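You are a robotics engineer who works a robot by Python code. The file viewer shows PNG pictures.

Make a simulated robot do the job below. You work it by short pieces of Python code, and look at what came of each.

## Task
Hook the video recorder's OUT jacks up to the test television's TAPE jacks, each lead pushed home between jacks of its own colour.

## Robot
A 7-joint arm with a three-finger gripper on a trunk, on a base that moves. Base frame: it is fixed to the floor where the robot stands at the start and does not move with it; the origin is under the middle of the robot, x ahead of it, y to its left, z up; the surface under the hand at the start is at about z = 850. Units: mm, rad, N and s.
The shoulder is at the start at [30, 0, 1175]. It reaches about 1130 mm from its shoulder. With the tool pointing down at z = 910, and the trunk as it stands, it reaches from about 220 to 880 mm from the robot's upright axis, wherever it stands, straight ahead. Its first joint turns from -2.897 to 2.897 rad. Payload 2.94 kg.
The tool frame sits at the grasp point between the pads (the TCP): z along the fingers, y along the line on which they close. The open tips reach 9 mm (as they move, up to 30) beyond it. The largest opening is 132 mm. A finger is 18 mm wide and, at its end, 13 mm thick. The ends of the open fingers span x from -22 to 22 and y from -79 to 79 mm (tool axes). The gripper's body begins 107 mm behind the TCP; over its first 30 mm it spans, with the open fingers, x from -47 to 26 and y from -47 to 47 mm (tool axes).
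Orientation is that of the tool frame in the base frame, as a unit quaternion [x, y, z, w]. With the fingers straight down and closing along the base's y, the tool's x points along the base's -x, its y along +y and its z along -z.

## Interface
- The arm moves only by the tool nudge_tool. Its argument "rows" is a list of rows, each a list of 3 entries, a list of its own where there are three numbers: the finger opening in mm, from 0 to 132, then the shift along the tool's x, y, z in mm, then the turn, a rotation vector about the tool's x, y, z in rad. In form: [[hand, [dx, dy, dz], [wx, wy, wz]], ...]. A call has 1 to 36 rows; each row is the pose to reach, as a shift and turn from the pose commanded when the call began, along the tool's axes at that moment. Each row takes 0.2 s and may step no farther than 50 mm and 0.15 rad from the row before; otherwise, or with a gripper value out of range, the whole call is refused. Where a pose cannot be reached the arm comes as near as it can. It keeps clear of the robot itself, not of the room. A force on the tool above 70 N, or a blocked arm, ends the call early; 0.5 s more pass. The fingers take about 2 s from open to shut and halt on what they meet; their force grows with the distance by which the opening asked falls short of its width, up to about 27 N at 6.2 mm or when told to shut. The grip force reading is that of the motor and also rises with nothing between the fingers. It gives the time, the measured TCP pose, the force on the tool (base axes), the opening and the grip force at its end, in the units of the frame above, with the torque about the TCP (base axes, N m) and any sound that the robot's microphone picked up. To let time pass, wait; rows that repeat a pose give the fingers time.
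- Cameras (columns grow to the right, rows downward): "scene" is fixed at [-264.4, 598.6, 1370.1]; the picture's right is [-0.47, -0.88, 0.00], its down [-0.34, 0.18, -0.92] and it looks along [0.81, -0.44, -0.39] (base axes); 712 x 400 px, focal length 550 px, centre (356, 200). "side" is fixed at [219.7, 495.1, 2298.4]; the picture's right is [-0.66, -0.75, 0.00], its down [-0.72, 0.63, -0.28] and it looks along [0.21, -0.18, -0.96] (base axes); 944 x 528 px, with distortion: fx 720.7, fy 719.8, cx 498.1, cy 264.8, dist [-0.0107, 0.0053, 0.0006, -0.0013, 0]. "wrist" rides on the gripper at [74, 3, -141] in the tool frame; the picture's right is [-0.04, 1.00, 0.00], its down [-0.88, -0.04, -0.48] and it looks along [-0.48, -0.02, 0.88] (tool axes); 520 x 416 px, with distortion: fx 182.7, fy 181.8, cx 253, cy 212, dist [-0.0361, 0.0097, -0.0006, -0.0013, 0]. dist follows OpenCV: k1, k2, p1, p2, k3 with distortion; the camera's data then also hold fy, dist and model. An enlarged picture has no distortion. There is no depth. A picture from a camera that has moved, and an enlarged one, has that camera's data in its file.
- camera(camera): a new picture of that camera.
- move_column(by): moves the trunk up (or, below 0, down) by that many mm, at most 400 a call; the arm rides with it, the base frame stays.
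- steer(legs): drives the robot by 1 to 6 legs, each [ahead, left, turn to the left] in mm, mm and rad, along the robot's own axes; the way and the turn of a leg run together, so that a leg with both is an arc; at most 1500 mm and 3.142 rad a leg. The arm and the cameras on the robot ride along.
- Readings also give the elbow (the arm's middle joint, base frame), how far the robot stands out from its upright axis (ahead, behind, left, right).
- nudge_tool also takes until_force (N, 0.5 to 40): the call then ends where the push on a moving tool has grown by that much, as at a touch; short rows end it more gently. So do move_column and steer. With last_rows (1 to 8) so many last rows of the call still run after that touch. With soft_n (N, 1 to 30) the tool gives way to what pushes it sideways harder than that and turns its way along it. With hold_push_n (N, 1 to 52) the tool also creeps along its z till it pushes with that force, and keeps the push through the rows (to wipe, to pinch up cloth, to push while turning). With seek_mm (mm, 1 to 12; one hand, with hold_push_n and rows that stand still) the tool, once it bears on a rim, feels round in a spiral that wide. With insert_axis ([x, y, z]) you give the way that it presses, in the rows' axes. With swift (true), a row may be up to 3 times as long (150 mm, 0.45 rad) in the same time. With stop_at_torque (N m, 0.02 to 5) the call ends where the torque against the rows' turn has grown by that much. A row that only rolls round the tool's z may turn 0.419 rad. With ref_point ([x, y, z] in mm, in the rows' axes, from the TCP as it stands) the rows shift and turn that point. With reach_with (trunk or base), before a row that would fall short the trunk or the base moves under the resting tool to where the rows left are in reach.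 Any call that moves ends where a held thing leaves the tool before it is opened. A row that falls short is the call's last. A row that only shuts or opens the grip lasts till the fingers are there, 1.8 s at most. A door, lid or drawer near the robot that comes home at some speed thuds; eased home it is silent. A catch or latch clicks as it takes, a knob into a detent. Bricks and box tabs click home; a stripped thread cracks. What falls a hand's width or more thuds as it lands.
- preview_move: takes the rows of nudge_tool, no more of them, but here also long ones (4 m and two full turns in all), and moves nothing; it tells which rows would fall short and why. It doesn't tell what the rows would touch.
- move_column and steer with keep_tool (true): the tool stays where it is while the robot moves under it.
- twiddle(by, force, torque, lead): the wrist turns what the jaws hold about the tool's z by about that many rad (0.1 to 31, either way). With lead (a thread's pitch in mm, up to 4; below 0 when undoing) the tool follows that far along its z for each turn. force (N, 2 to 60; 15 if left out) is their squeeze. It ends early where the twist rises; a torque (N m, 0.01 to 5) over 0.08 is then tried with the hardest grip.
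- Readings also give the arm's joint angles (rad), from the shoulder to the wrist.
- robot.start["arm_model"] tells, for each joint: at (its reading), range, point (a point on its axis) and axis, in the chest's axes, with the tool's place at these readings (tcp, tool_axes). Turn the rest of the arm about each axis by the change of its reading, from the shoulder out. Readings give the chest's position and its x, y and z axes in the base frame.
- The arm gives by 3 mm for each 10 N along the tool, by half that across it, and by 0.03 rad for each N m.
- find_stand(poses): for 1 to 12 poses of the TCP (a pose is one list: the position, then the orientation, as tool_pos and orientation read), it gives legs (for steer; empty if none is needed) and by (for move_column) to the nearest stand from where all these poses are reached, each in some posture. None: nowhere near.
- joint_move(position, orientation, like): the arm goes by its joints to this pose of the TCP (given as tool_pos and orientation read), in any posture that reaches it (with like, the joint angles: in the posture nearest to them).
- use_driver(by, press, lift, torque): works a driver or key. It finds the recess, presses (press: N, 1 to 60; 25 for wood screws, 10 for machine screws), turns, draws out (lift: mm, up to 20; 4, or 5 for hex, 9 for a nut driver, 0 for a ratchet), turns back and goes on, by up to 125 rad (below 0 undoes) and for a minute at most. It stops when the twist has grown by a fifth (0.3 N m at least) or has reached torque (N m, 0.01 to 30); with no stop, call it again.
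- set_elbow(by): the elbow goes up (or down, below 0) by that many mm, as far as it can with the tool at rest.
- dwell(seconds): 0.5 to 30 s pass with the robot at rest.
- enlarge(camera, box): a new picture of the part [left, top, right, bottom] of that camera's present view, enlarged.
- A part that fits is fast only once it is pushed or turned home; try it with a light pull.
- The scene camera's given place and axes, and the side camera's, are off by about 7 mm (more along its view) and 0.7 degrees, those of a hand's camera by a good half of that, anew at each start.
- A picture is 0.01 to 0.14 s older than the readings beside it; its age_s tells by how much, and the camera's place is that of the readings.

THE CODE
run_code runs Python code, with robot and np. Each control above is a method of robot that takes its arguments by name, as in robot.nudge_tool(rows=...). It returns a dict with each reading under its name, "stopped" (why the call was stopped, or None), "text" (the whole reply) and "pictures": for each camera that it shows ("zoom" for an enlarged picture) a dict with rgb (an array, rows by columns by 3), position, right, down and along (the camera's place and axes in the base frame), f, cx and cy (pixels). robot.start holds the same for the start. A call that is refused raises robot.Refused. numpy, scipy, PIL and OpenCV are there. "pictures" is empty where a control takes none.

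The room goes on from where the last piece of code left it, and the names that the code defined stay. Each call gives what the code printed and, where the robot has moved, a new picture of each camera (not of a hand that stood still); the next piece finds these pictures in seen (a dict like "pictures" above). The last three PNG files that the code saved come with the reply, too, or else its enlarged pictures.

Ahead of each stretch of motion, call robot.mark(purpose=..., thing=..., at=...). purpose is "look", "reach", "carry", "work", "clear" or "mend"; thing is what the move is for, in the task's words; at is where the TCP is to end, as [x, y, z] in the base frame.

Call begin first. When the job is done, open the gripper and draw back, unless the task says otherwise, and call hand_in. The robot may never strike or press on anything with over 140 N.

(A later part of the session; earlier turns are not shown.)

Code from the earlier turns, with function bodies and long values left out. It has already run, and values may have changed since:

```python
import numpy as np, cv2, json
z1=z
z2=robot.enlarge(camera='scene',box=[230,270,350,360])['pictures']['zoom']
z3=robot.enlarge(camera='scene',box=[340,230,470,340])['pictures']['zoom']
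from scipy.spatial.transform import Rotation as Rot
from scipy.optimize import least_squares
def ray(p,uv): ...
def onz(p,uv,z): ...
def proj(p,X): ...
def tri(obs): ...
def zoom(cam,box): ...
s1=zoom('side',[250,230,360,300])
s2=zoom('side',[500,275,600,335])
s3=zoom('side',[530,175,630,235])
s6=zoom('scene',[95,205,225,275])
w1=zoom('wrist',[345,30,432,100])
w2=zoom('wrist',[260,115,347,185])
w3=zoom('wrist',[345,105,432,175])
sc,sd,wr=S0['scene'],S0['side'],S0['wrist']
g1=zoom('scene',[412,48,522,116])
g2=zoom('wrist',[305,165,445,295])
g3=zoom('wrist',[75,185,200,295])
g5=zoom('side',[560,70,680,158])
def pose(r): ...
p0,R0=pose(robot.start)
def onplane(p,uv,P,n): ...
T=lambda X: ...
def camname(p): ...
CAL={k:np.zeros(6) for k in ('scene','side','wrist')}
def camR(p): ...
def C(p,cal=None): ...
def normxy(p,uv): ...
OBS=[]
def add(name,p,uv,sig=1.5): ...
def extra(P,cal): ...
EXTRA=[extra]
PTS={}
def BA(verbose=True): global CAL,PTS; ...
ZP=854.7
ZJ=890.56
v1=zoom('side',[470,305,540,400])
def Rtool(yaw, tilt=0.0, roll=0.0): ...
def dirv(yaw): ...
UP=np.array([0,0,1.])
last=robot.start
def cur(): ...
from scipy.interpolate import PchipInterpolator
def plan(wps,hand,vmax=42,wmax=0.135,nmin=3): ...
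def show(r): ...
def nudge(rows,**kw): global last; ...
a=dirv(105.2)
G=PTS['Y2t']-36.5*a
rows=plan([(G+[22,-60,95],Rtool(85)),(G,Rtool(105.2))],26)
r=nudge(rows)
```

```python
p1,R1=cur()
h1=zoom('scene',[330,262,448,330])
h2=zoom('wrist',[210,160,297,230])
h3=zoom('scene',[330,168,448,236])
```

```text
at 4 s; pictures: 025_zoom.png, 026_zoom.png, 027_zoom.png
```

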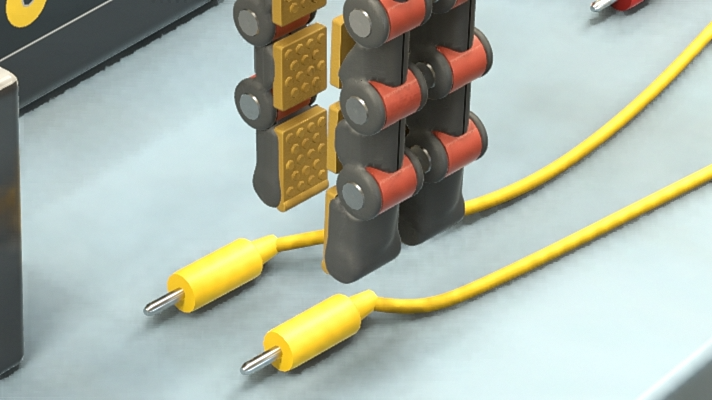

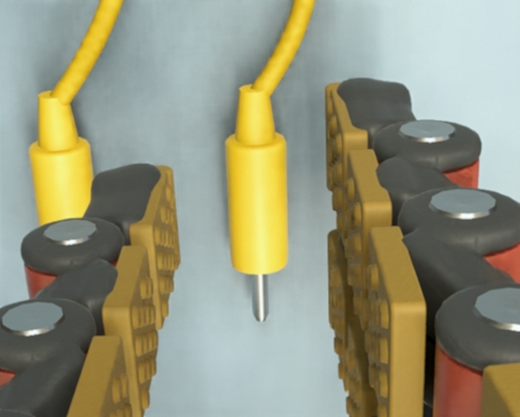

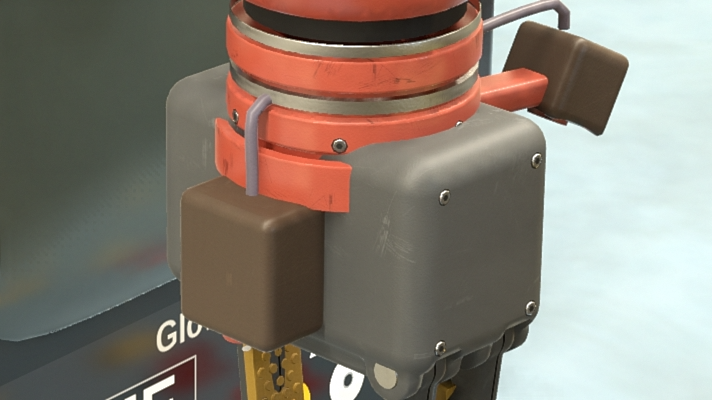

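```python
h4=zoom('wrist',[15,100,145,205])
h5=zoom('wrist',[180,245,267,315])
h6=zoom('side',[500,260,620,335])
```

```text
at 4 s; pictures: 028_zoom.png, 029_zoom.png, 030_zoom.png
```

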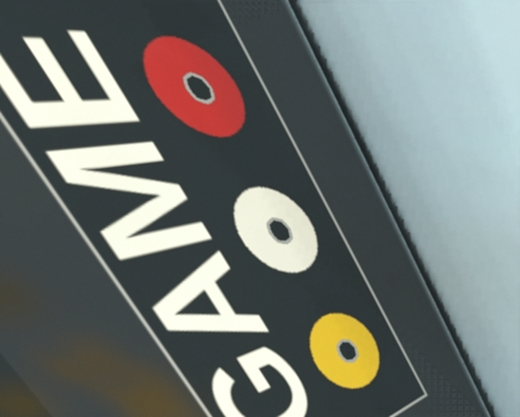

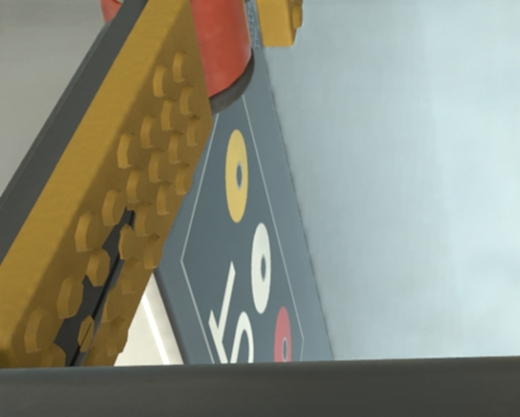

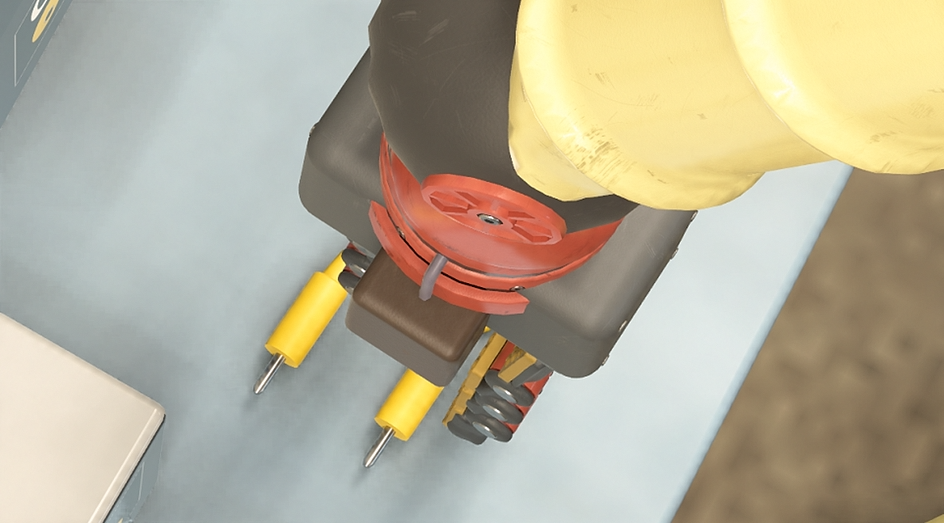

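```python
add('GR',h4,(199.5,88.5));add('GW',h4,(280,231));add('GY',h4,(347.5,350.5))
add('OY',h5,(238.5,175.5));add('OW',h5,(263,268));add('OR',h5,(284.5,349));add('OW',z2,(413,218))
add('Y2t',h2,(261.5,321),2)
BA()
T1=lambda X:R1.T@(X-p1)
def ontool(p,uv,ax,val,P=None):
    pp,RR=P or cur()
    return RR.T@(onplane(C(p),uv,pp+RR[:,ax]*val,RR[:,ax])-pp)
print('thumb tip',ontool(h1,(282,210),1,-12.85),ontool(h1,(328,185),1,-12.85),'pad top',ontool(h1,(281,127),1,-12.85))
print('thumb tip x',ontool(h1,(282,210),0,-9))
print('joint',ontool(h1,(248,106),0,-9.5),ontool(h1,(353,196),0,-22.5))
print('wrist joint',ontool(h2,(70,232),0,9.5),ontool(h2,(428,131),0,22.5))
print('wrist tips',ontool(h2,(172,168),0,9),ontool(h2,(326,85),0,22))
for a_,b_ in [((183,192),(352,290)),((272,222),(452,350)),((183,310),(346,325)),((272,348),(443,387)),((445,197),(622,327)),((537,160),(694,218))]:
    X,e=tri([(C(h3),a_),(C(h6),b_)]); print(T1(X),e)
print('plug in tool',[T1(onz(C(h2),q,PTS['Y2t'][2])) for q in [(261.5,321),(233,268),(288,267),(226,146),(287,144),(254,88)]])
```

```text
cost 10.463565376271202 172
scene [-0.187  1.32  -9.131] [0.343 0.13  0.232]
side [ 0.709 -1.085 -7.176] [-0.069  0.071 -0.356]
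wrist [2.414 1.667 1.651] [ 0.315 -0.226 -0.058]
GR [547.037 162.445 887.536] sc 0.4 0.2 | wr -0.0 0.4 | wr 0.0 0.1
GW [536.685 190.902 887.53 ] sc 0.4 0.3 | wr -0.1 0.1 | wr -0.1 0.2
GY [526.195 219.02  887.522] sc 0.3 0.0 | wr 0.1 -0.0 | wr -0.1 0.1
IY [356.655 425.55  888.306] sc -0.1 0.0 | si 0.1 -0.1
Ja0 [ 516.405    8.527 1169.815] sc -0.4 -0.3 | wr -0.3 -0.0 | si -0.1 0.1
Ja1 [ 516.353    9.066 1196.598] sc 0.0 0.1 | wr 0.1 0.3 | si -0.0 -0.1
Ja2 [ 516.42     9.774 1222.624] sc -0.1 0.3 | wr 0.1 0.3 | si 0.2 -0.2
Jb0 [ 529.589 -148.807 1169.82 ] sc 0.2 -0.2 | wr 0.2 -0.2
Jb1 [ 529.574 -149.092 1196.745] sc 0.1 0.0 | wr 0.0 -0.2
Jb2 [ 529.606 -149.777 1222.763] sc -0.1 0.0 | wr -0.0 -0.2
OR [376.277 368.373 887.563] sc 0.1 0.0 | si 0.0 0.2 | wr -0.1 0.0
OW [385.621 339.777 887.917] wr -0.0 0.0 | sc 0.0 0.0
OY [395.261 311.217 887.93 ] sc 0.1 0.1 | si 0.1 0.0 | wr -0.1 0.0
R1t [526.511  42.232 851.684] si 0.1 0.0 | sc -0.3 0.1 | wr 0.0 -0.0 | sc -0.0 -0.2
R2t [488.563  30.211 851.712] si -0.1 -0.1 | sc -0.0 -0.3 | wr -0.2 -0.5 | sc -0.2 0.1
TR [592.622  40.492 887.527] sc 0.0 0.0 | wr 0.2 0.0 | si 0.0 -0.1
TW [582.196  68.562 887.531] sc 0.1 0.1 | wr 0.1 -0.1 | si -0.0 -0.1
TY [571.718  96.726 887.533] sc 0.3 0.2 | wr 0.0 0.2 | si -0.1 0.0
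W1t [804.793 576.33  851.645] si 0.1 0.1 | sc -0.1 -0.3
W2t [769.185 558.995 851.715] si 0.1 -0.0 | sc -0.1 -0.0
Y1t [405.513 242.33  851.761] si -0.0 0.1 | sc -0.1 -0.1 | wr -0.2 0.0
Y2t [367.65  232.766 851.805] si -0.2 0.1 | sc -0.2 -0.0 | wr -0.2 -0.3 | wr -0.0 -0.3
thumb tip [-11.595 -12.85   31.782] [  6.845 -12.85   31.749] pad top [-12.263 -12.85    4.974]
thumb tip x [ -9.    -15.372  34.076]
joint [ -9.5   -28.391   6.08 ] [-22.5    23.867   5.951]
wrist joint [  9.5   -24.561   1.202] [22.5   25.899  0.794]
wrist tips [  9.    -11.935  26.743] [22.    13.363 25.938]
[ -46.267  -15.421 -148.63 ] [0.0928201812065334, 0.09282018120654265]
[ -45.125   14.256 -149.054] [0.3831536704355085, 0.383153670435594]
[ -47.787  -14.074 -117.188] [0.11613348644031729, 0.11613348644048874]
[ -46.995   16.01  -116.326] [0.6499403633721719, 0.6499403633722304]
[ -18.482   46.866 -157.572] [0.1194726694284093, 0.11947266942830222]
[  15.539   46.997 -157.68 ] [0.079663500088844, 0.07966350008880477]
plug in tool [array([-40.682,   0.5  ,  64.298]), array([-27.758,  -4.937,  64.312]), array([-28.026,   6.608,  64.348]), array([-0.886, -4.845, 64.378]), array([-1.   ,  7.253, 64.416]), array([10.602,  1.243, 64.425])]
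at 4 s; pictures: none, as the robot has not moved
```

```python
for (pp,RR,w) in [(p0,R0,wr),(p1,R1,h2)]:
    print(RR.T@(w['position']-pp),Rot.from_matrix(RR.T@camR(w)).as_rotvec())
ST=[dict(p=p0,R=R0,w=131.8,cam=np.array(wr['position'])),dict(p=p1,R=R1,w=25.7,cam=np.array(h2['position']))]
def station():
    pp,RR=cur(); c=np.array(robot.camera(camera='wrist')['pictures']['wrist']['position'])
    for i,s in enumerate(ST):
        if np.linalg.norm(s['cam']-c)<0.05: return i
    ST.append(dict(p=pp,R=RR,w=last['gripper_width'],cam=c)); return len(ST)-1
def stof(p):
    d=[np.linalg.norm(s['cam']-p['position']) for s in ST]; i=int(np.argmin(d)); assert d[i]<0.3; return i
OBS=[o for o in OBS if o['name'][0]!='J']
FO=[]  # finger joint screws: station, side(+1 two fingers,-1 thumb), x sign, index from the tip
def addf(st,side,xs,i,p,uv,sig=1.5):
    FO.append(dict(st=st,side=side,xs=xs,i=i,cam=camname(p),o=np.array(p['position'],float),R=camR(p),xy=normxy(p,uv),sig=sig/p['f'],p=p,uv=uv))
for i,l in enumerate([[(g1,(190,288)),(g2,(206,77)),(g5,(327,437))],[(g1,(192,198)),(g2,(281,126)),(g5,(338,398))],[(g1,(195,109)),(g2,(398,203)),(g5,(348,358))]]):
    for p,uv in l: addf(0,1,1,i,p,uv)
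for i,l in enumerate([[(g1,(554,232)),(g3,(306,104))],[(g1,(563,148)),(g3,(225,178))],[(g1,(573,66)),(g3,(104,286))]]):
    for p,uv in l: addf(0,-1,1,i,p,uv)
addf(1,1,-1,0,h1,(353,196));addf(1,1,-1,1,h1,(356,110));addf(1,1,-1,2,h1,(359,24));addf(1,-1,-1,0,h1,(248,106));addf(1,-1,-1,1,h1,(247,22))
addf(1,1,1,0,h2,(428,131));addf(1,1,1,1,h2,(463,203));addf(1,-1,1,0,h2,(70,232));addf(1,-1,1,1,h2,(32,317))
FG=np.array([22.5,9.5,12.7,13.2,13.9,-18,-44.7,-70.8])
def BA(verbose=True):
    global CAL,PTS,FG
    names=sorted(set(o['name'] for o in OBS)); ns=len(ST)
    for o in OBS: o['st']=stof(o['p']) if o['cam']=='wrist' else None
    x0=[CAL['scene'],CAL['side'],CAL['wrist'],FG]+[s.get('d',np.array([0,0,0,0,0,0,0 if s['w']>130 else 19.,0])) for s in ST]
    for n in names: x0.append(PTS[n] if n in PTS else tri([(C(o['p']),o['uv']) for o in OBS if o['name']==n])[0])
    x0=np.concatenate(x0); k0=26+8*ns
    def un(x): return {'scene':x[:6],'side':x[6:12],'wrist':x[12:18]},x[18:26],x[26:k0].reshape(ns,8),{n:x[k0+3*i:k0+3+3*i] for i,n in enumerate(names)}
    def f(x,det=False):
        cal,fg,D,P=un(x); r=[];out=[]
        dR={k:Rot.from_rotvec(v[3:]).as_matrix() for k,v in cal.items()}
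        SR=Rot.from_rotvec(D[:,3:6]).as_matrix()
        def res(o,X,nm):
            c=dR[o['cam']].T@(o['R'].T@(X-o['o'])-cal[o['cam']][:3]); e=c[:2]/c[2]-o['xy']
            r.extend(e/np.sqrt(o['sig']**2+(0.1/c[2])**2)); out.append((nm,o['cam'],e*c[2]))
        for o in OBS:
            X=P[o['name']]; k=o['st']
            if k is not None: X=ST[k]['p']+SR[k].T@(X-ST[k]['p']-D[k,:3])
            res(o,X,o['name'])
        for o in FO:
            k=o['st'];s=ST[k]
            t=np.array([o['xs']*(fg[0] if o['side']>0 else fg[1]),o['side']*((s['w']+D[k,7])/2+fg[2+o['i']]),fg[5+o['i']]+D[k,6]])
            X=s['p']+s['R']@t if o['cam']=='wrist' else s['p']+D[k,:3]+SR[k]@s['R']@t
            res(o,X,'F%d'%k)
        if det: return out
        for k,(a,b) in {'scene':(6,.009),'side':(6,.009),'wrist':(3,.005)}.items():
            r+=list(cal[k][:3]/np.array([a,a,1.6*a]))+list(cal[k][3:]/b)
        r+=list(D[:,:3].ravel()/0.3)+list(D[:,3:6].ravel()/0.002)+list(D[:,7]/0.3)+[D[0,6]/0.01,(fg[0]-22.5)/.5,(fg[0]-fg[1]-13)/.3]
        K=('Y1t','Y2t','R1t','R2t','W1t','W2t'); zt=np.mean([P[k][2] for k in K]); r+=[(P[k][2]-zt)/0.3 for k in K]
        for K in (('TY','TW','TR','GY','GW','GR'),('OR','OW','OY','IY')):
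            zj=np.mean([P[k][2] for k in K]); r+=[(P[k][2]-zj)/0.1 for k in K]
        for K in (('TY','TW','TR'),('GY','GW','GR'),('OR','OW','OY')): r+=list((P[K[0]]+P[K[2]]-2*P[K[1]])/0.1)
        return np.array(r)
    s=least_squares(f,x0,x_scale='jac',loss='soft_l1',f_scale=2)
    CAL,FG,D,PTS=un(s.x)
    for q,d in zip(ST,D): q['d']=d.copy()
    sg=np.sqrt(np.diag(np.linalg.pinv(s.jac.T@s.jac))); SG=un(sg)[3]
    print('cost',s.cost,len(s.fun),'FG',FG)
    for k,v in CAL.items(): print(k,v[:3],np.degrees(v[3:]))
    out=f(s.x,True)
    for k in range(ns): print('st',k,ST[k]['w'],D[k,:3],np.degrees(D[k,3:6]),D[k,6:],' | '.join('%s %.1f %.1f'%(c[:2],e[0],e[1]) for m,c,e in out if m=='F%d'%k) if verbose else '')
    for n in names: print(n,PTS[n],SG[n].round(1),' | '.join('%s %.1f %.1f'%(c[:2],e[0],e[1]) for m,c,e in out if m==n) if verbose else '')
BA()
print('thumb tip',ontool(h1,(282,210),1,-12.85),ontool(h1,(328,185),1,-12.85),'pad top',ontool(h1,(281,127),1,-12.85))
print('wrist tips',ontool(h2,(172,168),0,9),ontool(h2,(326,85),0,22),'pivot',ontool(h3,(385,377),0,-26))
print('plug in tool',T1(PTS['Y2t']),[T1(onz(C(h2),q,PTS['Y2t'][2])) for q in [(261.5,321),(233,268),(288,267),(226,146),(287,144),(254,88)]])
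```

```text
[  74.682    2.3   -140.851] [-0.384 -0.401  1.575]
[  73.399    3.397 -140.212] [-0.381 -0.402  1.578]
cost 31.318209963669283 202 FG [ 23.2    10.294  12.638  13.169  14.017 -17.543 -43.816 -69.745]
scene [-0.892  0.283 -2.185] [0.319 0.269 0.242]
side [-0.476 -1.094  2.381] [-0.02   0.188 -0.278]
wrist [1.992 0.576 1.975] [ 0.297 -0.215  0.076]
st 0 131.8 [-0.063 -0.1   -0.07 ] [-0.048 -0.047  0.082] [-0.     0.008] sc -0.6 -0.4 | wr 0.2 0.3 | si -0.0 0.1 | sc -0.2 0.3 | wr 0.3 0.5 | si -0.0 -0.1 | sc -0.4 0.5 | wr 0.4 0.4 | si 0.1 -0.1 | sc 0.3 -0.5 | wr 0.6 0.2 | sc 0.3 0.2 | wr 0.6 -0.0 | sc 0.3 0.1 | wr 0.5 -0.1
st 1 25.7 [0.061 0.098 0.071] [ 0.031 -0.125  0.018] [20.407 -0.008] sc -0.3 0.0 | sc -0.2 -0.1 | sc 0.1 -0.4 | sc 0.1 0.1 | sc 0.2 -0.2 | wr -0.3 -0.4 | wr -0.2 -0.1 | wr -0.5 -0.3 | wr -0.5 0.1
GR [546.012 161.157 888.762] [0.6 0.5 3.4] sc 0.2 0.5 | wr 0.2 0.2 | wr -0.0 0.0
GW [535.742 189.209 888.758] [0.6 0.5 3.4] sc 0.4 0.5 | wr -0.1 -0.2 | wr -0.2 0.0
GY [525.472 217.256 888.751] [0.6 0.5 3.4] sc 0.2 0.2 | wr 0.1 -0.1 | wr -0.2 0.1
IY [358.197 422.366 888.902] [0.9 0.8 3.4] sc 0.0 0.3 | si -0.1 -0.4
OR [377.248 365.469 888.875] [0.6 0.7 3.4] sc 0.3 -0.1 | si 0.1 -0.1 | wr -0.0 0.3
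OW [386.633 337.145 888.89 ] [0.6 0.6 3.4] wr -0.1 -0.0 | sc 0.0 0.1
OY [396.02  308.82  888.902] [0.5 0.6 3.4] sc 0.1 0.3 | si 0.0 -0.1 | wr -0.0 0.0
R1t [525.738  41.362 853.231] [0.6 0.5 3.5] si 0.1 -0.0 | sc -0.3 0.0 | wr 0.1 -0.0 | sc -0.0 -0.3
R2t [488.052  29.476 853.257] [0.5 0.5 3.5] si -0.1 -0.1 | sc -0.0 -0.3 | wr -0.1 -0.4 | sc -0.2 0.1
TR [591.454  39.539 888.755] [0.6 0.5 3.4] sc -0.0 -0.0 | wr 0.2 -0.1 | si 0.0 -0.1
TW [581.096  67.513 888.759] [0.5 0.5 3.4] sc 0.0 0.1 | wr 0.0 -0.2 | si -0.1 -0.0
TY [570.737  95.488 888.762] [0.6 0.5 3.4] sc 0.3 0.2 | wr -0.1 0.2 | si -0.1 0.0
W1t [802.626 571.208 853.185] [1.3 1.3 3.5] si 0.1 0.1 | sc -0.1 -0.5
W2t [767.275 554.079 853.251] [1.3 1.2 3.5] si 0.1 -0.0 | sc -0.1 -0.1
Y1t [405.751 240.427 853.369] [0.6 0.5 3.5] si 0.0 0.2 | sc 0.0 -0.1 | wr -0.2 0.3
Y2t [368.263 231.02  853.418] [0.5 0.5 3.5] si -0.2 0.1 | sc -0.2 -0.0 | wr -0.1 0.2 | wr 0.4 -0.3
thumb tip [ -9.948 -12.85   30.389] [  8.407 -12.85   30.39 ] pad top [-10.644 -12.85    3.748]
wrist tips [  9.    -12.459  29.669] [22.    13.205 29.218] pivot [ -26.      36.557 -109.645]
plug in tool [-38.447   0.373  62.69 ] [array([-38.624,   0.211,  62.689]), array([-25.835,  -5.138,  62.703]), array([-26.13 ,   6.272,  62.739]), array([ 0.725, -4.993, 62.768]), array([ 0.583,  6.962, 62.806]), array([12.065,  1.045, 62.815])]
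at 4 s; pictures: none, as the robot has not moved
```

```python
print(last['pictures']['wrist']['position'],seen['wrist']['position'],h2['position'])
r=robot.camera(camera='wrist'); print(r['text'])
MM=np.array([74.0,2.85,-140.6]); RM=Rot.from_matrix([R0.T@camR(wr),R1.T@camR(h2)]).mean().as_matrix()
def posew(w):
    R=camR(w)@RM.T; return np.array(w['position'])-R@MM,R
def cur(): return posew(robot.camera(camera='wrist')['pictures']['wrist'])
p0,R0=posew(wr);p1,R1=posew(h2)
ST[0].update(p=p0,R=R0);ST[1].update(p=p1,R=R1)
print(p0,p1,Rot.from_matrix(Rtool(0).T@R0).as_rotvec(),Rot.from_matrix(Rtool(105.2).T@R1).as_rotvec())
print('moved',R0.T@(p1-p0),Rot.from_matrix(R0.T@R1).as_rotvec(),'asked',rows[-1])
BA()
print('thumb tip',ontool(h1,(282,210),1,-12.85),ontool(h1,(328,185),1,-12.85),'pad top',ontool(h1,(281,127),1,-12.85))
print('wrist tips',ontool(h2,(172,168),0,9),ontool(h2,(326,85),0,22),'pivot',ontool(h3,(385,377),0,-26))
print('plug in tool',T1(PTS['Y2t']),[T1(onz(C(h2),q,PTS['Y2t'][2])) for q in [(261.5,321),(233,268),(288,267),(226,146),(287,144),(254,88)]])
```

```text
Traceback (most recent call last):
  File "code16", line 2, in <module>
    print(last['pictures']['wrist']['position'],seen['wrist']['position'],h2['position'])
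          ~~~~~~~~~~~~~~~~^^^^^^^^^
KeyError: 'wrist'
at 4 s; pictures: none, as the robot has not moved
```

```python
r=robot.camera(camera='wrist'); print(r['text'],r.keys()); print(r['pictures']['wrist']['position'],h2['position'])
MM=np.array([74.0,2.85,-140.6]); RM=Rot.from_matrix([R0.T@camR(wr),R1.T@camR(h2)]).mean().as_matrix()
def posew(w):
    R=camR(w)@RM.T; return np.array(w['position'])-R@MM,R
def cur(): return posew(robot.camera(camera='wrist')['pictures']['wrist'])
p0,R0=posew(wr);p1,R1=posew(h2)
ST[0].update(p=p0,R=R0);ST[1].update(p=p1,R=R1)
print(p0,p1,Rot.from_matrix(Rtool(0).T@R0).as_rotvec(),Rot.from_matrix(Rtool(105.2).T@R1).as_rotvec())
print('moved',R0.T@(p1-p0),Rot.from_matrix(R0.T@R1).as_rotvec(),'asked',rows[-1])
BA()
print('thumb tip',ontool(h1,(282,210),1,-12.85),ontool(h1,(328,185),1,-12.85),'pad top',ontool(h1,(281,127),1,-12.85))
print('wrist tips',ontool(h2,(172,168),0,9),ontool(h2,(326,85),0,22),'pivot',ontool(h3,(385,377),0,-26))
print('plug in tool',T1(PTS['Y2t']),[T1(onz(C(h2),q,PTS['Y2t'][2])) for q in [(261.5,321),(233,268),(288,267),(226,146),(287,144),(254,88)]])
```

```text
taken dict_keys(['stopped', 'text', 'taken', 'pictures'])
[ 395.   122.9 1056.6] [ 395.   122.9 1056.6]
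[ 538.527  -70.313 1152.204] [378.371 194.594 915.76 ] [-0.001  0.001 -0.002] [-0.002  0.003  0.003]
moved [159.436 264.959 236.872] [ 0.003  0.004 -1.831] asked [26.0, [158.50057587832433, 266.19433758547706, 237.21747526923198], [0.0018360856829722277, -0.0014037935036335866, -1.8360856829722276]]
cost 12.074626594791589 202 FG [ 23.09   10.06   12.764  13.306  13.997 -18.105 -44.404 -70.424]
scene [-0.476  1.472 -5.771] [0.393 0.225 0.282]
side [ 1.799  0.045 -2.512] [ 0.013  0.077 -0.238]
wrist [2.075 0.714 1.163] [ 0.241 -0.211  0.051]
st 0 131.8 [-0.066 -0.124 -0.095] [-0.075 -0.011  0.029] [-0.    -0.106] sc -0.4 -0.5 | wr -0.0 -0.1 | si 0.0 0.1 | sc -0.1 0.2 | wr 0.1 0.2 | si -0.1 -0.0 | sc -0.1 0.4 | wr 0.1 0.2 | si 0.1 -0.1 | sc 0.2 -0.6 | wr 0.1 0.1 | sc 0.2 0.2 | wr 0.1 -0.1 | sc 0.0 0.1 | wr 0.0 -0.1
st 1 25.7 [0.075 0.123 0.094] [-0.014 -0.026  0.072] [21.123  0.106] sc -0.1 0.2 | sc -0.1 0.1 | sc 0.1 -0.3 | sc 0.3 0.2 | sc 0.3 0.0 | wr -0.1 -0.1 | wr -0.0 0.1 | wr -0.1 -0.1 | wr -0.0 0.2
GR [546.429 161.409 888.734] [0.6 0.5 3.4] sc 0.2 0.2 | wr 0.1 0.4 | wr 0.0 0.0
GW [536.104 189.555 888.727] [0.5 0.5 3.4] sc 0.4 0.3 | wr -0.1 -0.0 | wr -0.1 0.0
GY [525.779 217.694 888.718] [0.6 0.5 3.4] sc 0.2 -0.0 | wr 0.1 -0.0 | wr -0.1 0.1
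IY [357.609 423.621 888.75 ] [0.9 0.8 3.4] sc -0.1 0.2 | si 0.1 -0.3
OR [376.791 366.659 888.732] [0.6 0.7 3.4] sc 0.1 -0.2 | si 0.1 0.1 | wr 0.0 0.2
OW [386.257 338.218 888.745] [0.5 0.6 3.4] wr -0.0 -0.1 | sc -0.1 -0.0
OY [395.726 309.776 888.754] [0.5 0.6 3.4] sc -0.1 0.1 | si 0.0 -0.0 | wr 0.0 -0.0
R1t [525.925  41.433 852.886] [0.5 0.5 3.4] si 0.1 -0.0 | sc -0.4 0.1 | wr -0.0 -0.0 | sc -0.1 -0.2
R2t [488.103  29.533 852.903] [0.5 0.5 3.4] si -0.1 -0.1 | sc -0.1 -0.3 | wr -0.2 -0.5 | sc -0.3 0.1
TR [591.76   39.593 888.725] [0.6 0.5 3.4] sc -0.0 -0.0 | wr 0.1 -0.0 | si 0.0 -0.1
TW [581.38   67.643 888.728] [0.5 0.5 3.4] sc 0.0 0.1 | wr 0.0 -0.2 | si -0.1 -0.0
TY [570.999  95.695 888.73 ] [0.5 0.5 3.4] sc 0.3 0.1 | wr -0.0 0.2 | si -0.1 0.0
W1t [804.3   573.058 852.85 ] [1.3 1.3 3.5] si 0.0 0.1 | sc -0.0 -0.3
W2t [768.772 555.852 852.916] [1.3 1.2 3.4] si 0.1 -0.0 | sc -0.1 0.0
Y1t [405.648 241.087 852.95 ] [0.6 0.5 3.4] si 0.0 0.1 | sc -0.1 -0.2 | wr -0.1 0.1
Y2t [368.01  231.65  852.978] [0.5 0.5 3.4] si -0.2 0.1 | sc -0.3 -0.2 | wr -0.1 -0.1 | wr 0.2 -0.3
thumb tip [-10.108 -12.85   30.296] [  8.268 -12.85   30.273] pad top [-10.77  -12.85    3.586]
wrist tips [  9.    -12.82   29.848] [22.    13.064 29.947] pivot [ -26.      36.822 -110.145]
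plug in tool [-38.675   0.256  62.66 ] [array([-38.843,   0.086,  62.659]), array([-25.975,  -5.323,  62.687]), array([-26.248,   6.161,  62.713]), array([ 0.768, -5.23 , 62.773]), array([ 0.65 ,  6.802, 62.8  ]), array([12.196,  0.825, 62.823])]
at 4 s; pictures: none, as the robot has not moved
```

```python
ZT=847.1
def tipz(w): return 30.0+np.sqrt(61**2-(w/2+14-35)**2)-np.sqrt(61**2-(25.7/2+14-35)**2)
def grip_pose(tip,yaw,tilt,w,ahead=22.5,clear=0.5,roll=0.):
    R=Rtool(yaw,tilt,roll); c=np.array(tip)-dirv(yaw)*(13+ahead)
    low=min((R@np.array(q))[2] for q in [(22,w/2,tipz(w)),(9,-w/2,tipz(w)),(22,w/2+11,tipz(w)),(9,-w/2-11,tipz(w))])
    zc=(c[2]+low-ZT-clear)/R[2,2]
    return c-R[:,2]*zc,R,zc
def shown():
    p,R=cur(); a=-R[:,0]
    print('tcp',p,'yaw %.2f tilt %.2f roll %.2f'%(np.degrees(np.arctan2(a[1],a[0])),np.degrees(np.arcsin(a[2])),np.degrees(np.arcsin(R[2,1]))))
def nudge(rows,**kw):
    global last
    last=robot.nudge_tool(rows=rows,**kw); show(last); shown(); return last
G,RG,zc=grip_pose(PTS['Y2t'],104.5,3,19); print(G,zc)
robot.mark(purpose='reach',thing='yellow lead, first plug',at=G.tolist())
nudge(plan([(G+UP*14,RG),(G,RG)],19,vmax=8),until_force=5)
k1=zoom('scene',[330,275,448,343]); k2=zoom('wrist',[210,160,297,230])
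print([ (cur()[1].T@(onz(C(k2),proj(C(k2),PTS['Y2t']),PTS['Y2t'][2])-cur()[0])),proj(C(k2),PTS['Y2t'])])
```

```text
[377.229 196.003 878.164] 25.22070088986639
{'stopped': "stopped in row 8: the force on the tool changed by as much as was asked; the commanded pose now lies on the row's line, as far along as the tool got", 'clock': 6.9, 'tool_pos': [377.9, 199.4, 880.0], 'orientation': [0.79, -0.612, -0.019, -0.015], 'ft_force': [0.2, -0.3, 0.3], 'moment': [0.01, 0.03, 0.0], 'gripper_width': 18.9, 'grasp_force': 0.1, 'joint angles': [-0.483, 0.086, 0.721, 1.979, 0.148, 0.344, -1.48], 'elbow': [214.1, 98.2, 1524.9], "joints allow a turn about the tool's z of": [4.538, -1.571], 'stopped in row 8': "the force on the tool changed by as much as was asked; the commanded pose now lies on the row's line, as far along as the tool got"}
tcp [376.254 195.748 880.238] yaw 104.53 tilt 2.77 roll -0.02
[array([-35.463,  -1.018,  29.007]), array([254.761, 392.878])]
at 7 s; pictures: scene, wrist, side, 041_zoom.png, 042_zoom.png
```

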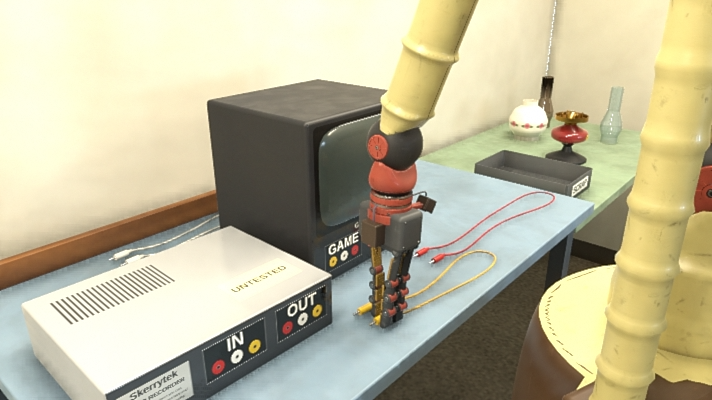

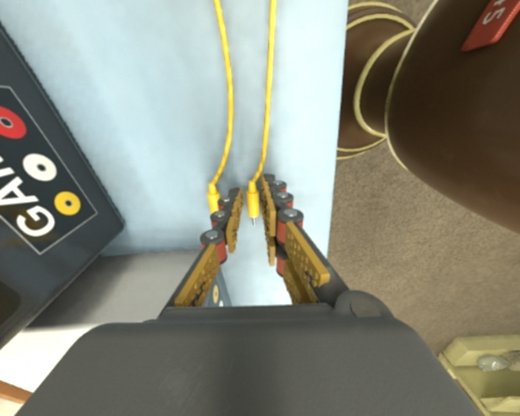

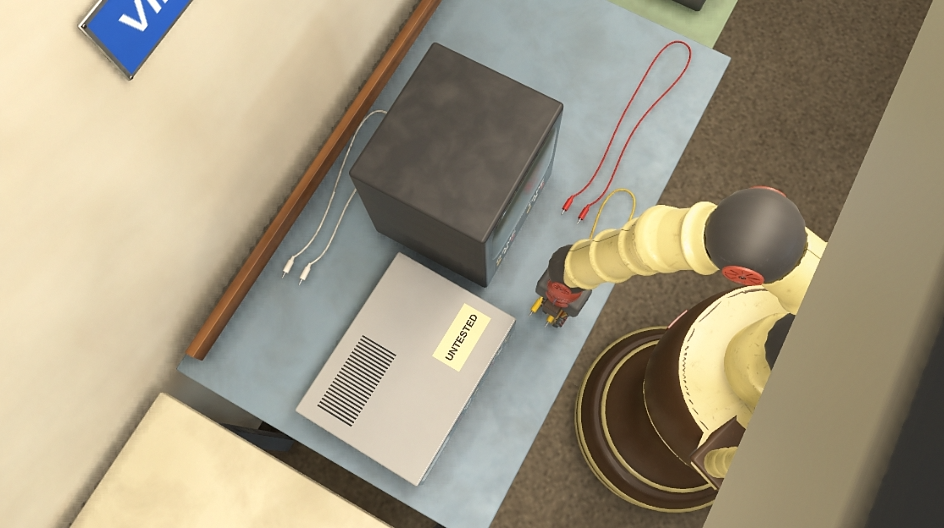

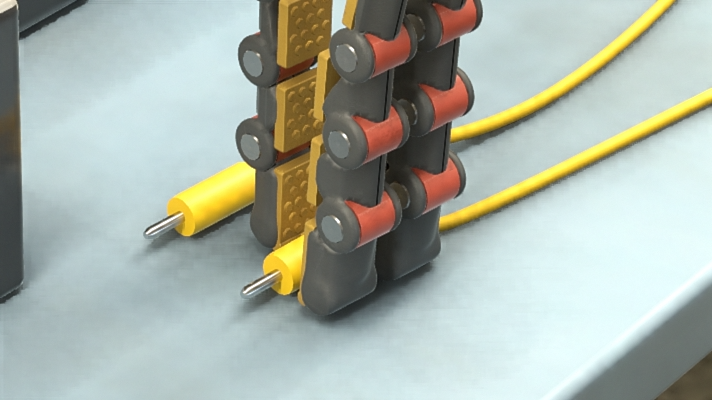

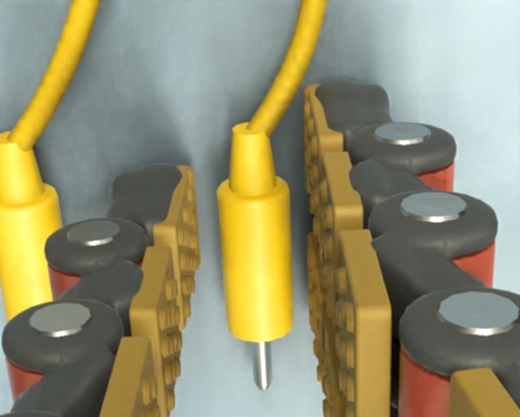

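```python
print(last['text'])
k=station(); print(k)
addf(k,1,-1,0,k1,(332,228));addf(k,1,-1,1,k1,(338,143));addf(k,1,-1,2,k1,(345,58));addf(k,-1,-1,0,k1,(250,147));addf(k,-1,-1,1,k1,(253,63))
addf(k,1,1,0,k2,(403,133));addf(k,1,1,1,k2,(434,205));addf(k,1,1,2,k2,(479,312));addf(k,-1,1,0,k2,(94,233));addf(k,-1,1,1,k2,(60,319))
add('Y2t',k2,(263.5,389),2);add('Y2t',k1,(242,294));add('Y2t',h1,(242,372));add('Y1t',k1,(145,235))
k3=zoom('wrist',[0,100,130,225]); k4=zoom('wrist',[180,245,267,315])
print([proj(C(k3),PTS[n]) for n in ('GR','GW','GY')],proj(C(k4),PTS['OY']))
def fk(r):
    m=robot.start['arm_model']; P=np.array(m['tcp'],float); R=np.array(m['tool_axes'],float).T
    for i in range(6,-1,-1):
        Q=Rot.from_rotvec(np.array(m['axis'][i])*(r['joint angles'][i]-m['at'][i])).as_matrix(); c=np.array(m['point'][i])
        P=c+Q@(P-c); R=Q@R
    A=np.array(r['chest axes']).T
    return np.array(r['chest position'])+A@P,A@R
print(fk(robot.start)[0],fk(last)[0])
```

```text
clock: 6.9
tool_pos: [377.9, 199.4, 880.0]
orientation: [0.79, -0.612, -0.019, -0.015]
ft_force: [0.2, -0.3, 0.3]
moment: [0.01, 0.03, 0.0]
gripper_width: 18.9
grasp_force: 0.1
joint angles: [-0.483, 0.086, 0.721, 1.979, 0.148, 0.344, -1.48]
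elbow: [214.1, 98.2, 1524.9]
joints allow a turn about the tool's z of: [4.538, -1.571]
trunk travel left (down, up): [-239.0, 301.0]
robot x, y, heading: [-0.2, -0.3, 0.002]
stands out: [442.0, 270.0, 278.0, 270.0]
chest position: [4.0, 3.9, 1173.4]
chest axes: [[1.0, 0.0, -0.0033], [0.0, 1.0, -0.0024], [0.0033, 0.0024, 1.0]]
stopped in row 8: the force on the tool changed by as much as was asked; the commanded pose now lies on the row's line, as far along as the tool got
2
[array([60.447, 82.436]), array([175.743, 231.161]), array([266.863, 348.672])] [208.476 292.756]
[ 534.016  -70.688 1153.868] [374.287 198.56  881.532]
at 7 s; pictures: 048_zoom.png, 049_zoom.png
```

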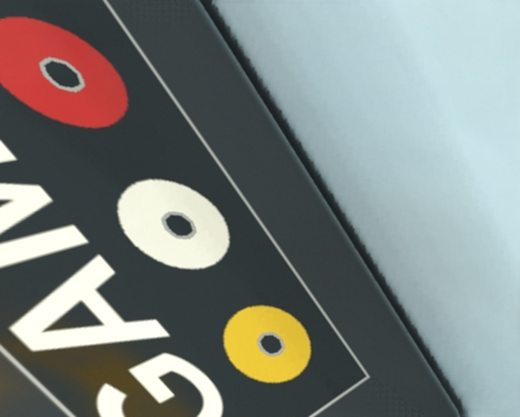

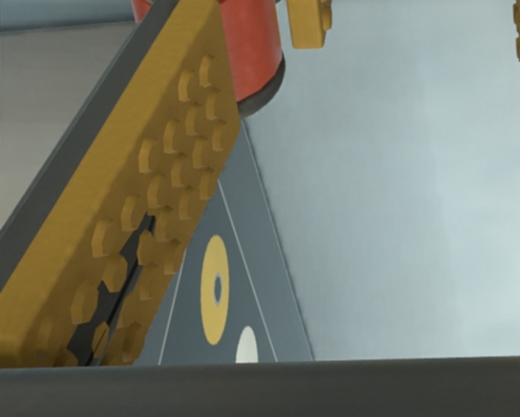

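```python
add('GR',k3,(62,74));add('GW',k3,(179,225));add('GY',k3,(271,344));add('OY',k4,(218,289.5))
import inspect
SIGP,SIGR=1.0,0.003
def BA(verbose=True):
    global CAL,PTS,FG
    names=sorted(set(o['name'] for o in OBS)); ns=len(ST)
    for o in OBS: o['st']=stof(o['p']) if o['cam']=='wrist' else None
    x0=[CAL['scene'],CAL['side'],CAL['wrist'],FG]+[s.get('d',np.array([0,0,0,0,0,0,0 if s['w']>130 else 19.,0])) for s in ST]
    for n in names: x0.append(PTS[n] if n in PTS else tri([(C(o['p']),o['uv']) for o in OBS if o['name']==n])[0])
    x0=np.concatenate(x0); k0=26+8*ns
    def un(x): return {'scene':x[:6],'side':x[6:12],'wrist':x[12:18]},x[18:26],x[26:k0].reshape(ns,8),{n:x[k0+3*i:k0+3+3*i] for i,n in enumerate(names)}
    def f(x,det=False):
        cal,fg,D,P=un(x); r=[];out=[]
        dR={k:Rot.from_rotvec(v[3:]).as_matrix() for k,v in cal.items()}
        SR=Rot.from_rotvec(D[:,3:6]).as_matrix()
        def res(o,X,nm):
            c=dR[o['cam']].T@(o['R'].T@(X-o['o'])-cal[o['cam']][:3]); e=c[:2]/c[2]-o['xy']
            r.extend(e/np.sqrt(o['sig']**2+(0.1/c[2])**2)); out.append((nm,o['cam'],e*c[2]))
        for o in OBS:
            X=P[o['name']]; k=o['st']
            if k is not None: X=ST[k]['p']+SR[k].T@(X-ST[k]['p']-D[k,:3])
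            res(o,X,o['name'])
        for o in FO:
            k=o['st'];s=ST[k]
            t=np.array([o['xs']*(fg[0] if o['side']>0 else fg[1]),o['side']*((s['w']+D[k,7])/2+fg[2+o['i']]),fg[5+o['i']]+D[k,6]])
            X=s['p']+s['R']@t if o['cam']=='wrist' else s['p']+D[k,:3]+SR[k]@s['R']@t
            res(o,X,'F%d'%k)
        if det: return out
        for k,(a,b) in {'scene':(6,.009),'side':(6,.009),'wrist':(3,.005)}.items():
            r+=list(cal[k][:3]/np.array([a,a,1.6*a]))+list(cal[k][3:]/b)
        r+=list(D[:,:3].ravel()/SIGP)+list(D[:,3:6].ravel()/SIGR)+list(D[:,7]/0.3)+[D[0,6]/0.01,(fg[0]-22.8)/.5,(fg[0]-fg[1]-13)/.3,(fg[5]+18.1)/.3]
        K=('Y1t','Y2t','R1t','R2t','W1t','W2t'); zt=np.mean([P[k][2] for k in K]); r+=[(P[k][2]-zt)/0.3 for k in K]
        for K in (('TY','TW','TR','GY','GW','GR'),('OR','OW','OY','IY')):
            zj=np.mean([P[k][2] for k in K]); r+=[(P[k][2]-zj)/0.1 for k in K]
        for K in (('TY','TW','TR'),('GY','GW','GR'),('OR','OW','OY')): r+=list((P[K[0]]+P[K[2]]-2*P[K[1]])/0.1)
        return np.array(r)
    s=least_squares(f,x0,x_scale='jac',loss='soft_l1',f_scale=2)
    CAL,FG,D,PTS=un(s.x)
    for q,d in zip(ST,D): q['d']=d.copy()
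    sg=np.sqrt(np.diag(np.linalg.pinv(s.jac.T@s.jac))); SG=un(sg)[3]
    print('cost',s.cost,len(s.fun),'FG',FG)
    for k,v in CAL.items(): print(k,v[:3],np.degrees(v[3:]))
    out=f(s.x,True)
    for k in range(ns): print('st',k,ST[k]['w'],D[k,:3],np.degrees(D[k,3:6]),D[k,6:],' | '.join('%s %.1f %.1f'%(c[:2],e[0],e[1]) for m,c,e in out if m=='F%d'%k) if verbose else '')
    for n in names: print(n,PTS[n],SG[n].round(1),' | '.join('%s %.1f %.1f'%(c[:2],e[0],e[1]) for m,c,e in out if m==n) if verbose else '')
BA()
def true(k):
    s=ST[k]; return s['p']+s['d'][:3],Rot.from_rotvec(s['d'][3:6]).as_matrix()@s['R']
for k in range(3): print(true(k)[0])
pt,Rt=true(2)
print('tip in tool',Rt.T@(PTS['Y2t']-pt),'tips',ontool(k2,(191,167),0,9),ontool(k2,(305,87),0,22))
print('rear corner',pt+Rt@[22,9.5,29.5])
```

```text
cost 14.874069509952294 246 FG [ 23.153  10.11   12.703  13.264  13.942 -18.098 -44.288 -70.278]
scene [ 0.082  1.637 -5.131] [0.392 0.235 0.3  ]
side [ 2.252 -0.506 -1.789] [-0.008  0.088 -0.214]
wrist [1.912 0.676 1.295] [ 0.276 -0.163  0.068]
st 0 131.8 [-0.426 -0.689 -0.385] [-0.082 -0.026  0.013] [ 0.  -0.1] sc -0.4 -0.6 | wr 0.0 -0.1 | si 0.0 0.1 | sc -0.0 0.3 | wr 0.1 0.1 | si -0.1 -0.0 | sc -0.1 0.5 | wr 0.1 0.1 | si 0.1 -0.1 | sc 0.2 -0.7 | wr 0.1 0.2 | sc 0.2 0.2 | wr 0.1 -0.1 | sc 0.0 0.1 | wr 0.1 -0.1
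st 1 25.7 [-0.405 -0.33   0.348] [-0.021 -0.034  0.076] [21.238  0.173] sc -0.1 0.1 | sc -0.1 0.1 | sc 0.0 -0.3 | sc 0.3 0.1 | sc 0.2 0.0 | wr -0.1 -0.1 | wr 0.0 0.0 | wr -0.0 -0.1 | wr 0.0 0.2
st 2 18.9 [1.02  1.153 0.033] [0.01  0.032 0.03 ] [20.715 -0.068] sc -0.0 0.2 | sc 0.1 0.2 | sc 0.1 -0.1 | sc 0.0 -0.2 | sc -0.1 -0.1 | wr -0.1 -0.1 | wr -0.1 0.1 | wr 0.0 0.0 | wr -0.1 -0.2 | wr -0.0 0.0
GR [546.041 160.85  888.709] [0.8 0.8 0.9] sc 0.2 0.2 | wr 0.1 0.5 | wr -0.0 -0.0 | wr 0.1 0.1
GW [535.632 188.998 888.697] [0.8 0.8 0.9] sc 0.4 0.3 | wr -0.2 0.0 | wr -0.0 -0.0 | wr -0.0 0.1
GY [525.223 217.14  888.684] [0.8 0.8 0.9] sc 0.3 -0.0 | wr 0.1 -0.1 | wr 0.0 0.1 | wr -0.1 0.1
IY [357.297 422.98  888.758] [1.1 1.1 0.9] sc -0.1 0.2 | si 0.1 -0.3
OR [376.367 366.042 888.739] [0.9 1.  0.9] sc 0.1 -0.2 | si 0.2 0.1 | wr -0.0 0.2
OW [385.761 337.618 888.752] [0.8 0.9 0.9] wr -0.0 -0.1 | sc -0.1 0.0
OY [395.156 309.193 888.761] [0.8 0.9 0.9] sc 0.0 0.2 | si 0.2 0.1 | wr 0.1 -0.0 | wr -0.2 0.0
R1t [525.356  40.997 852.88 ] [0.8 0.8 0.9] si 0.1 -0.0 | sc -0.3 0.1 | wr -0.0 -0.1 | sc -0.0 -0.2
R2t [487.555  29.116 852.895] [0.8 0.8 0.9] si -0.1 -0.1 | sc -0.1 -0.3 | wr -0.2 -0.5 | sc -0.2 0.1
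TR [591.153  39.118 888.693] [0.9 0.8 0.9] sc 0.0 -0.0 | wr 0.2 -0.1 | si 0.0 -0.1
TW [580.793  67.154 888.697] [0.8 0.8 0.9] sc 0.1 0.1 | wr 0.0 -0.2 | si -0.1 -0.0
TY [570.432  95.191 888.699] [0.8 0.8 0.9] sc 0.3 0.1 | wr -0.0 0.2 | si -0.1 0.0
W1t [803.824 572.189 852.856] [1.8 1.7 1. ] si 0.1 0.0 | sc -0.1 -0.3
W2t [768.309 555.005 852.922] [1.7 1.6 1. ] si 0.1 -0.1 | sc -0.1 0.1
Y1t [405.223 240.646 852.936] [0.8 0.8 0.9] si -0.0 0.2 | sc -0.2 -0.1 | wr -0.1 0.2 | sc 0.1 -0.1
Y2t [367.576 231.205 852.986] [0.8 0.8 0.9] si -0.2 0.1 | sc -0.3 -0.1 | wr -0.1 -0.1 | wr 0.2 -0.2 | wr 0.1 -0.2 | sc -0.0 0.2 | sc -0.0 -0.3
[ 538.1    -71.002 1151.82 ]
[377.966 194.263 916.108]
[377.274 196.901 880.271]
tip in tool [-34.273   0.759  28.985] tips [ 9.    -9.666 30.335] [22.     9.671 29.758]
rear corner [373.236 174.631 849.739]
at 7 s; pictures: none, as the robot has not moved
```

```python
d=[1.2,0.7,2.0]
nudge([[19,[0.8,0.5,1.0],[0,0,0]],[0,d,[0,0,0]],[0,d,[0,0,0]],[0,d,[0,0,0]]])
m1=zoom('scene',[330,275,448,343]); m2=zoom('wrist',[210,165,297,235])
```

```text
{'stopped': None, 'clock': 7.8, 'tool_pos': [378.3, 197.1, 878.1], 'orientation': [0.791, -0.612, -0.02, -0.015], 'ft_force': [-2.3, -0.5, 5.0], 'mean force': [-1.54, 0.63, 3.16], 'moment': [-0.07, 0.09, -0.02], 'gripper_width': 12.1, 'grasp_force': 19.6, 'joint angles': [-0.48, 0.087, 0.721, 1.977, 0.148, 0.344, -1.484], 'elbow': [218.5, 97.4, 1521.9], "joints allow a turn about the tool's z of": [4.538, -1.396]}
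tcp [376.056 196.129 879.723] yaw 104.51 tilt 2.83 roll 0.10
at 8 s; pictures: scene, wrist, side, 054_zoom.png, 055_zoom.png
```

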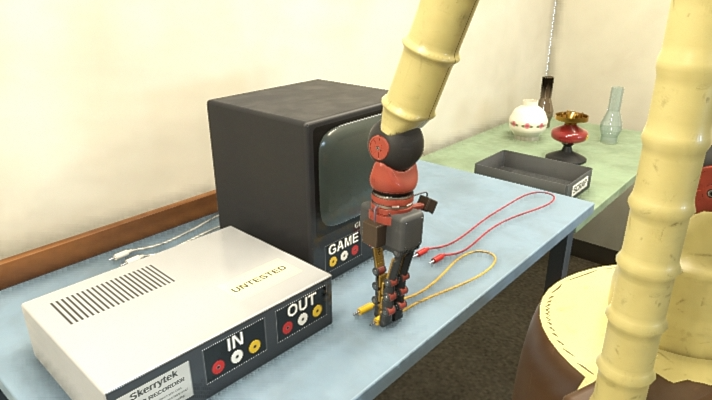

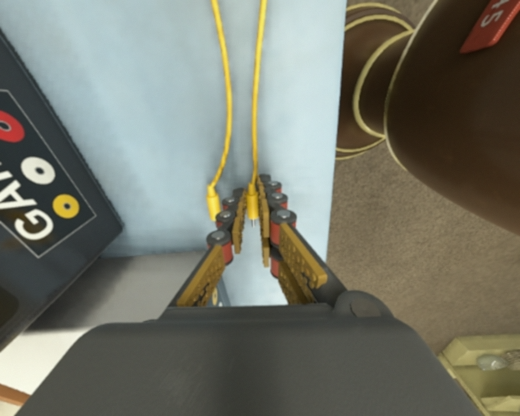

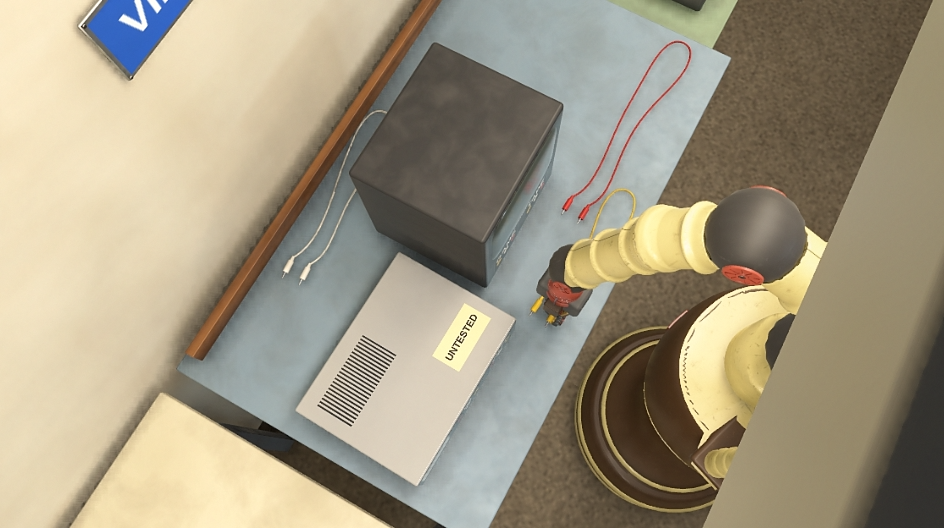

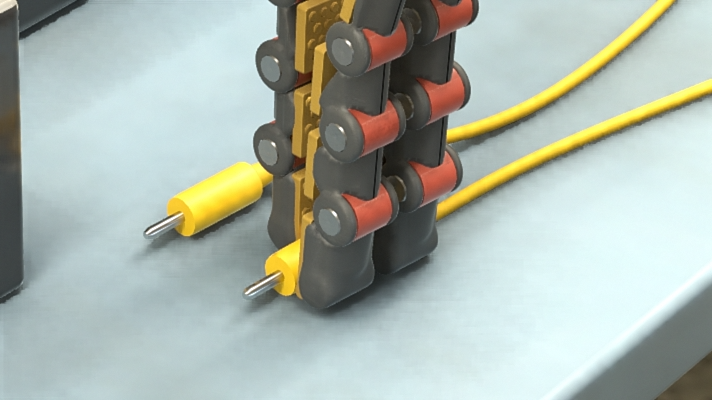

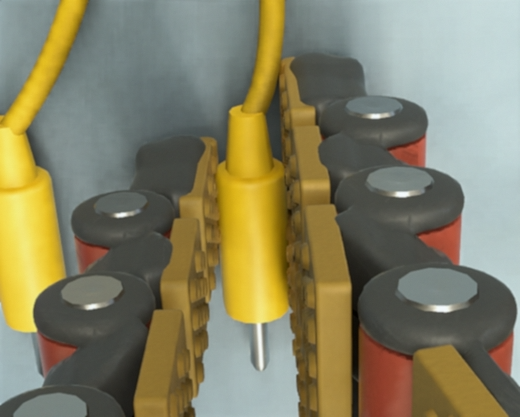

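```python
YV,YT=18.3,20.3
tipT=np.array([-34.3,0,28.4])
RI=Rtool(YV,2.8); P=PTS['OY']-7*dirv(YV)-RI@tipT; print(P)
p,R=cur()
robot.mark(purpose='carry',thing='yellow lead to the recorder OUT jack',at=P.tolist())
nudge(plan([(p+UP*22,Rtool(102,2.8)),((p+P)/2-dirv(YV)*12+UP*24,Rtool(55,2.8)),(P-dirv(YV)*10,Rtool(YV+2,2.8)),(P,RI)],0,vmax=20))
def zat(cam,X,hw=None):
    b=robot.camera(camera=cam)['pictures'][cam]; u,v=proj(C(b),X); H,W=b['rgb'].shape[:2]
    hw=hw or W/12; hh=hw*H/W
    u=min(max(u,hw),W-hw); v=min(max(v,hh),H-hh)
    return zoom(cam,[int(u-hw),int(v-hh),int(u+hw),int(v+hh)])
n1=zat('scene',PTS['OY']-10*dirv(YV)); n2=zat('wrist',PTS['OY']-25*dirv(YV),50); n3=zat('side',PTS['OY'])
```

```text
[354.666 295.802 915.451]
{'stopped': None, 'clock': 12.5, 'tool_pos': [355.2, 296.6, 915.7], 'orientation': [-0.161, 0.987, 0.006, 0.026], 'ft_force': [-0.3, -0.1, -0.4], 'moment': [0.0, -0.01, 0.0], 'gripper_width': 12.1, 'grasp_force': 26.8, 'joint angles': [-0.747, 0.106, 0.618, 1.962, -0.042, 0.4, 0.463], 'elbow': [178.9, 137.1, 1536.6], "joints allow a turn about the tool's z of": [2.443, -3.491]}
tcp [355.609 295.491 915.118] yaw 18.39 tilt 3.05 roll 0.40
at 13 s; pictures: scene, wrist, side, 062_zoom.png, 064_zoom.png, 066_zoom.png
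```

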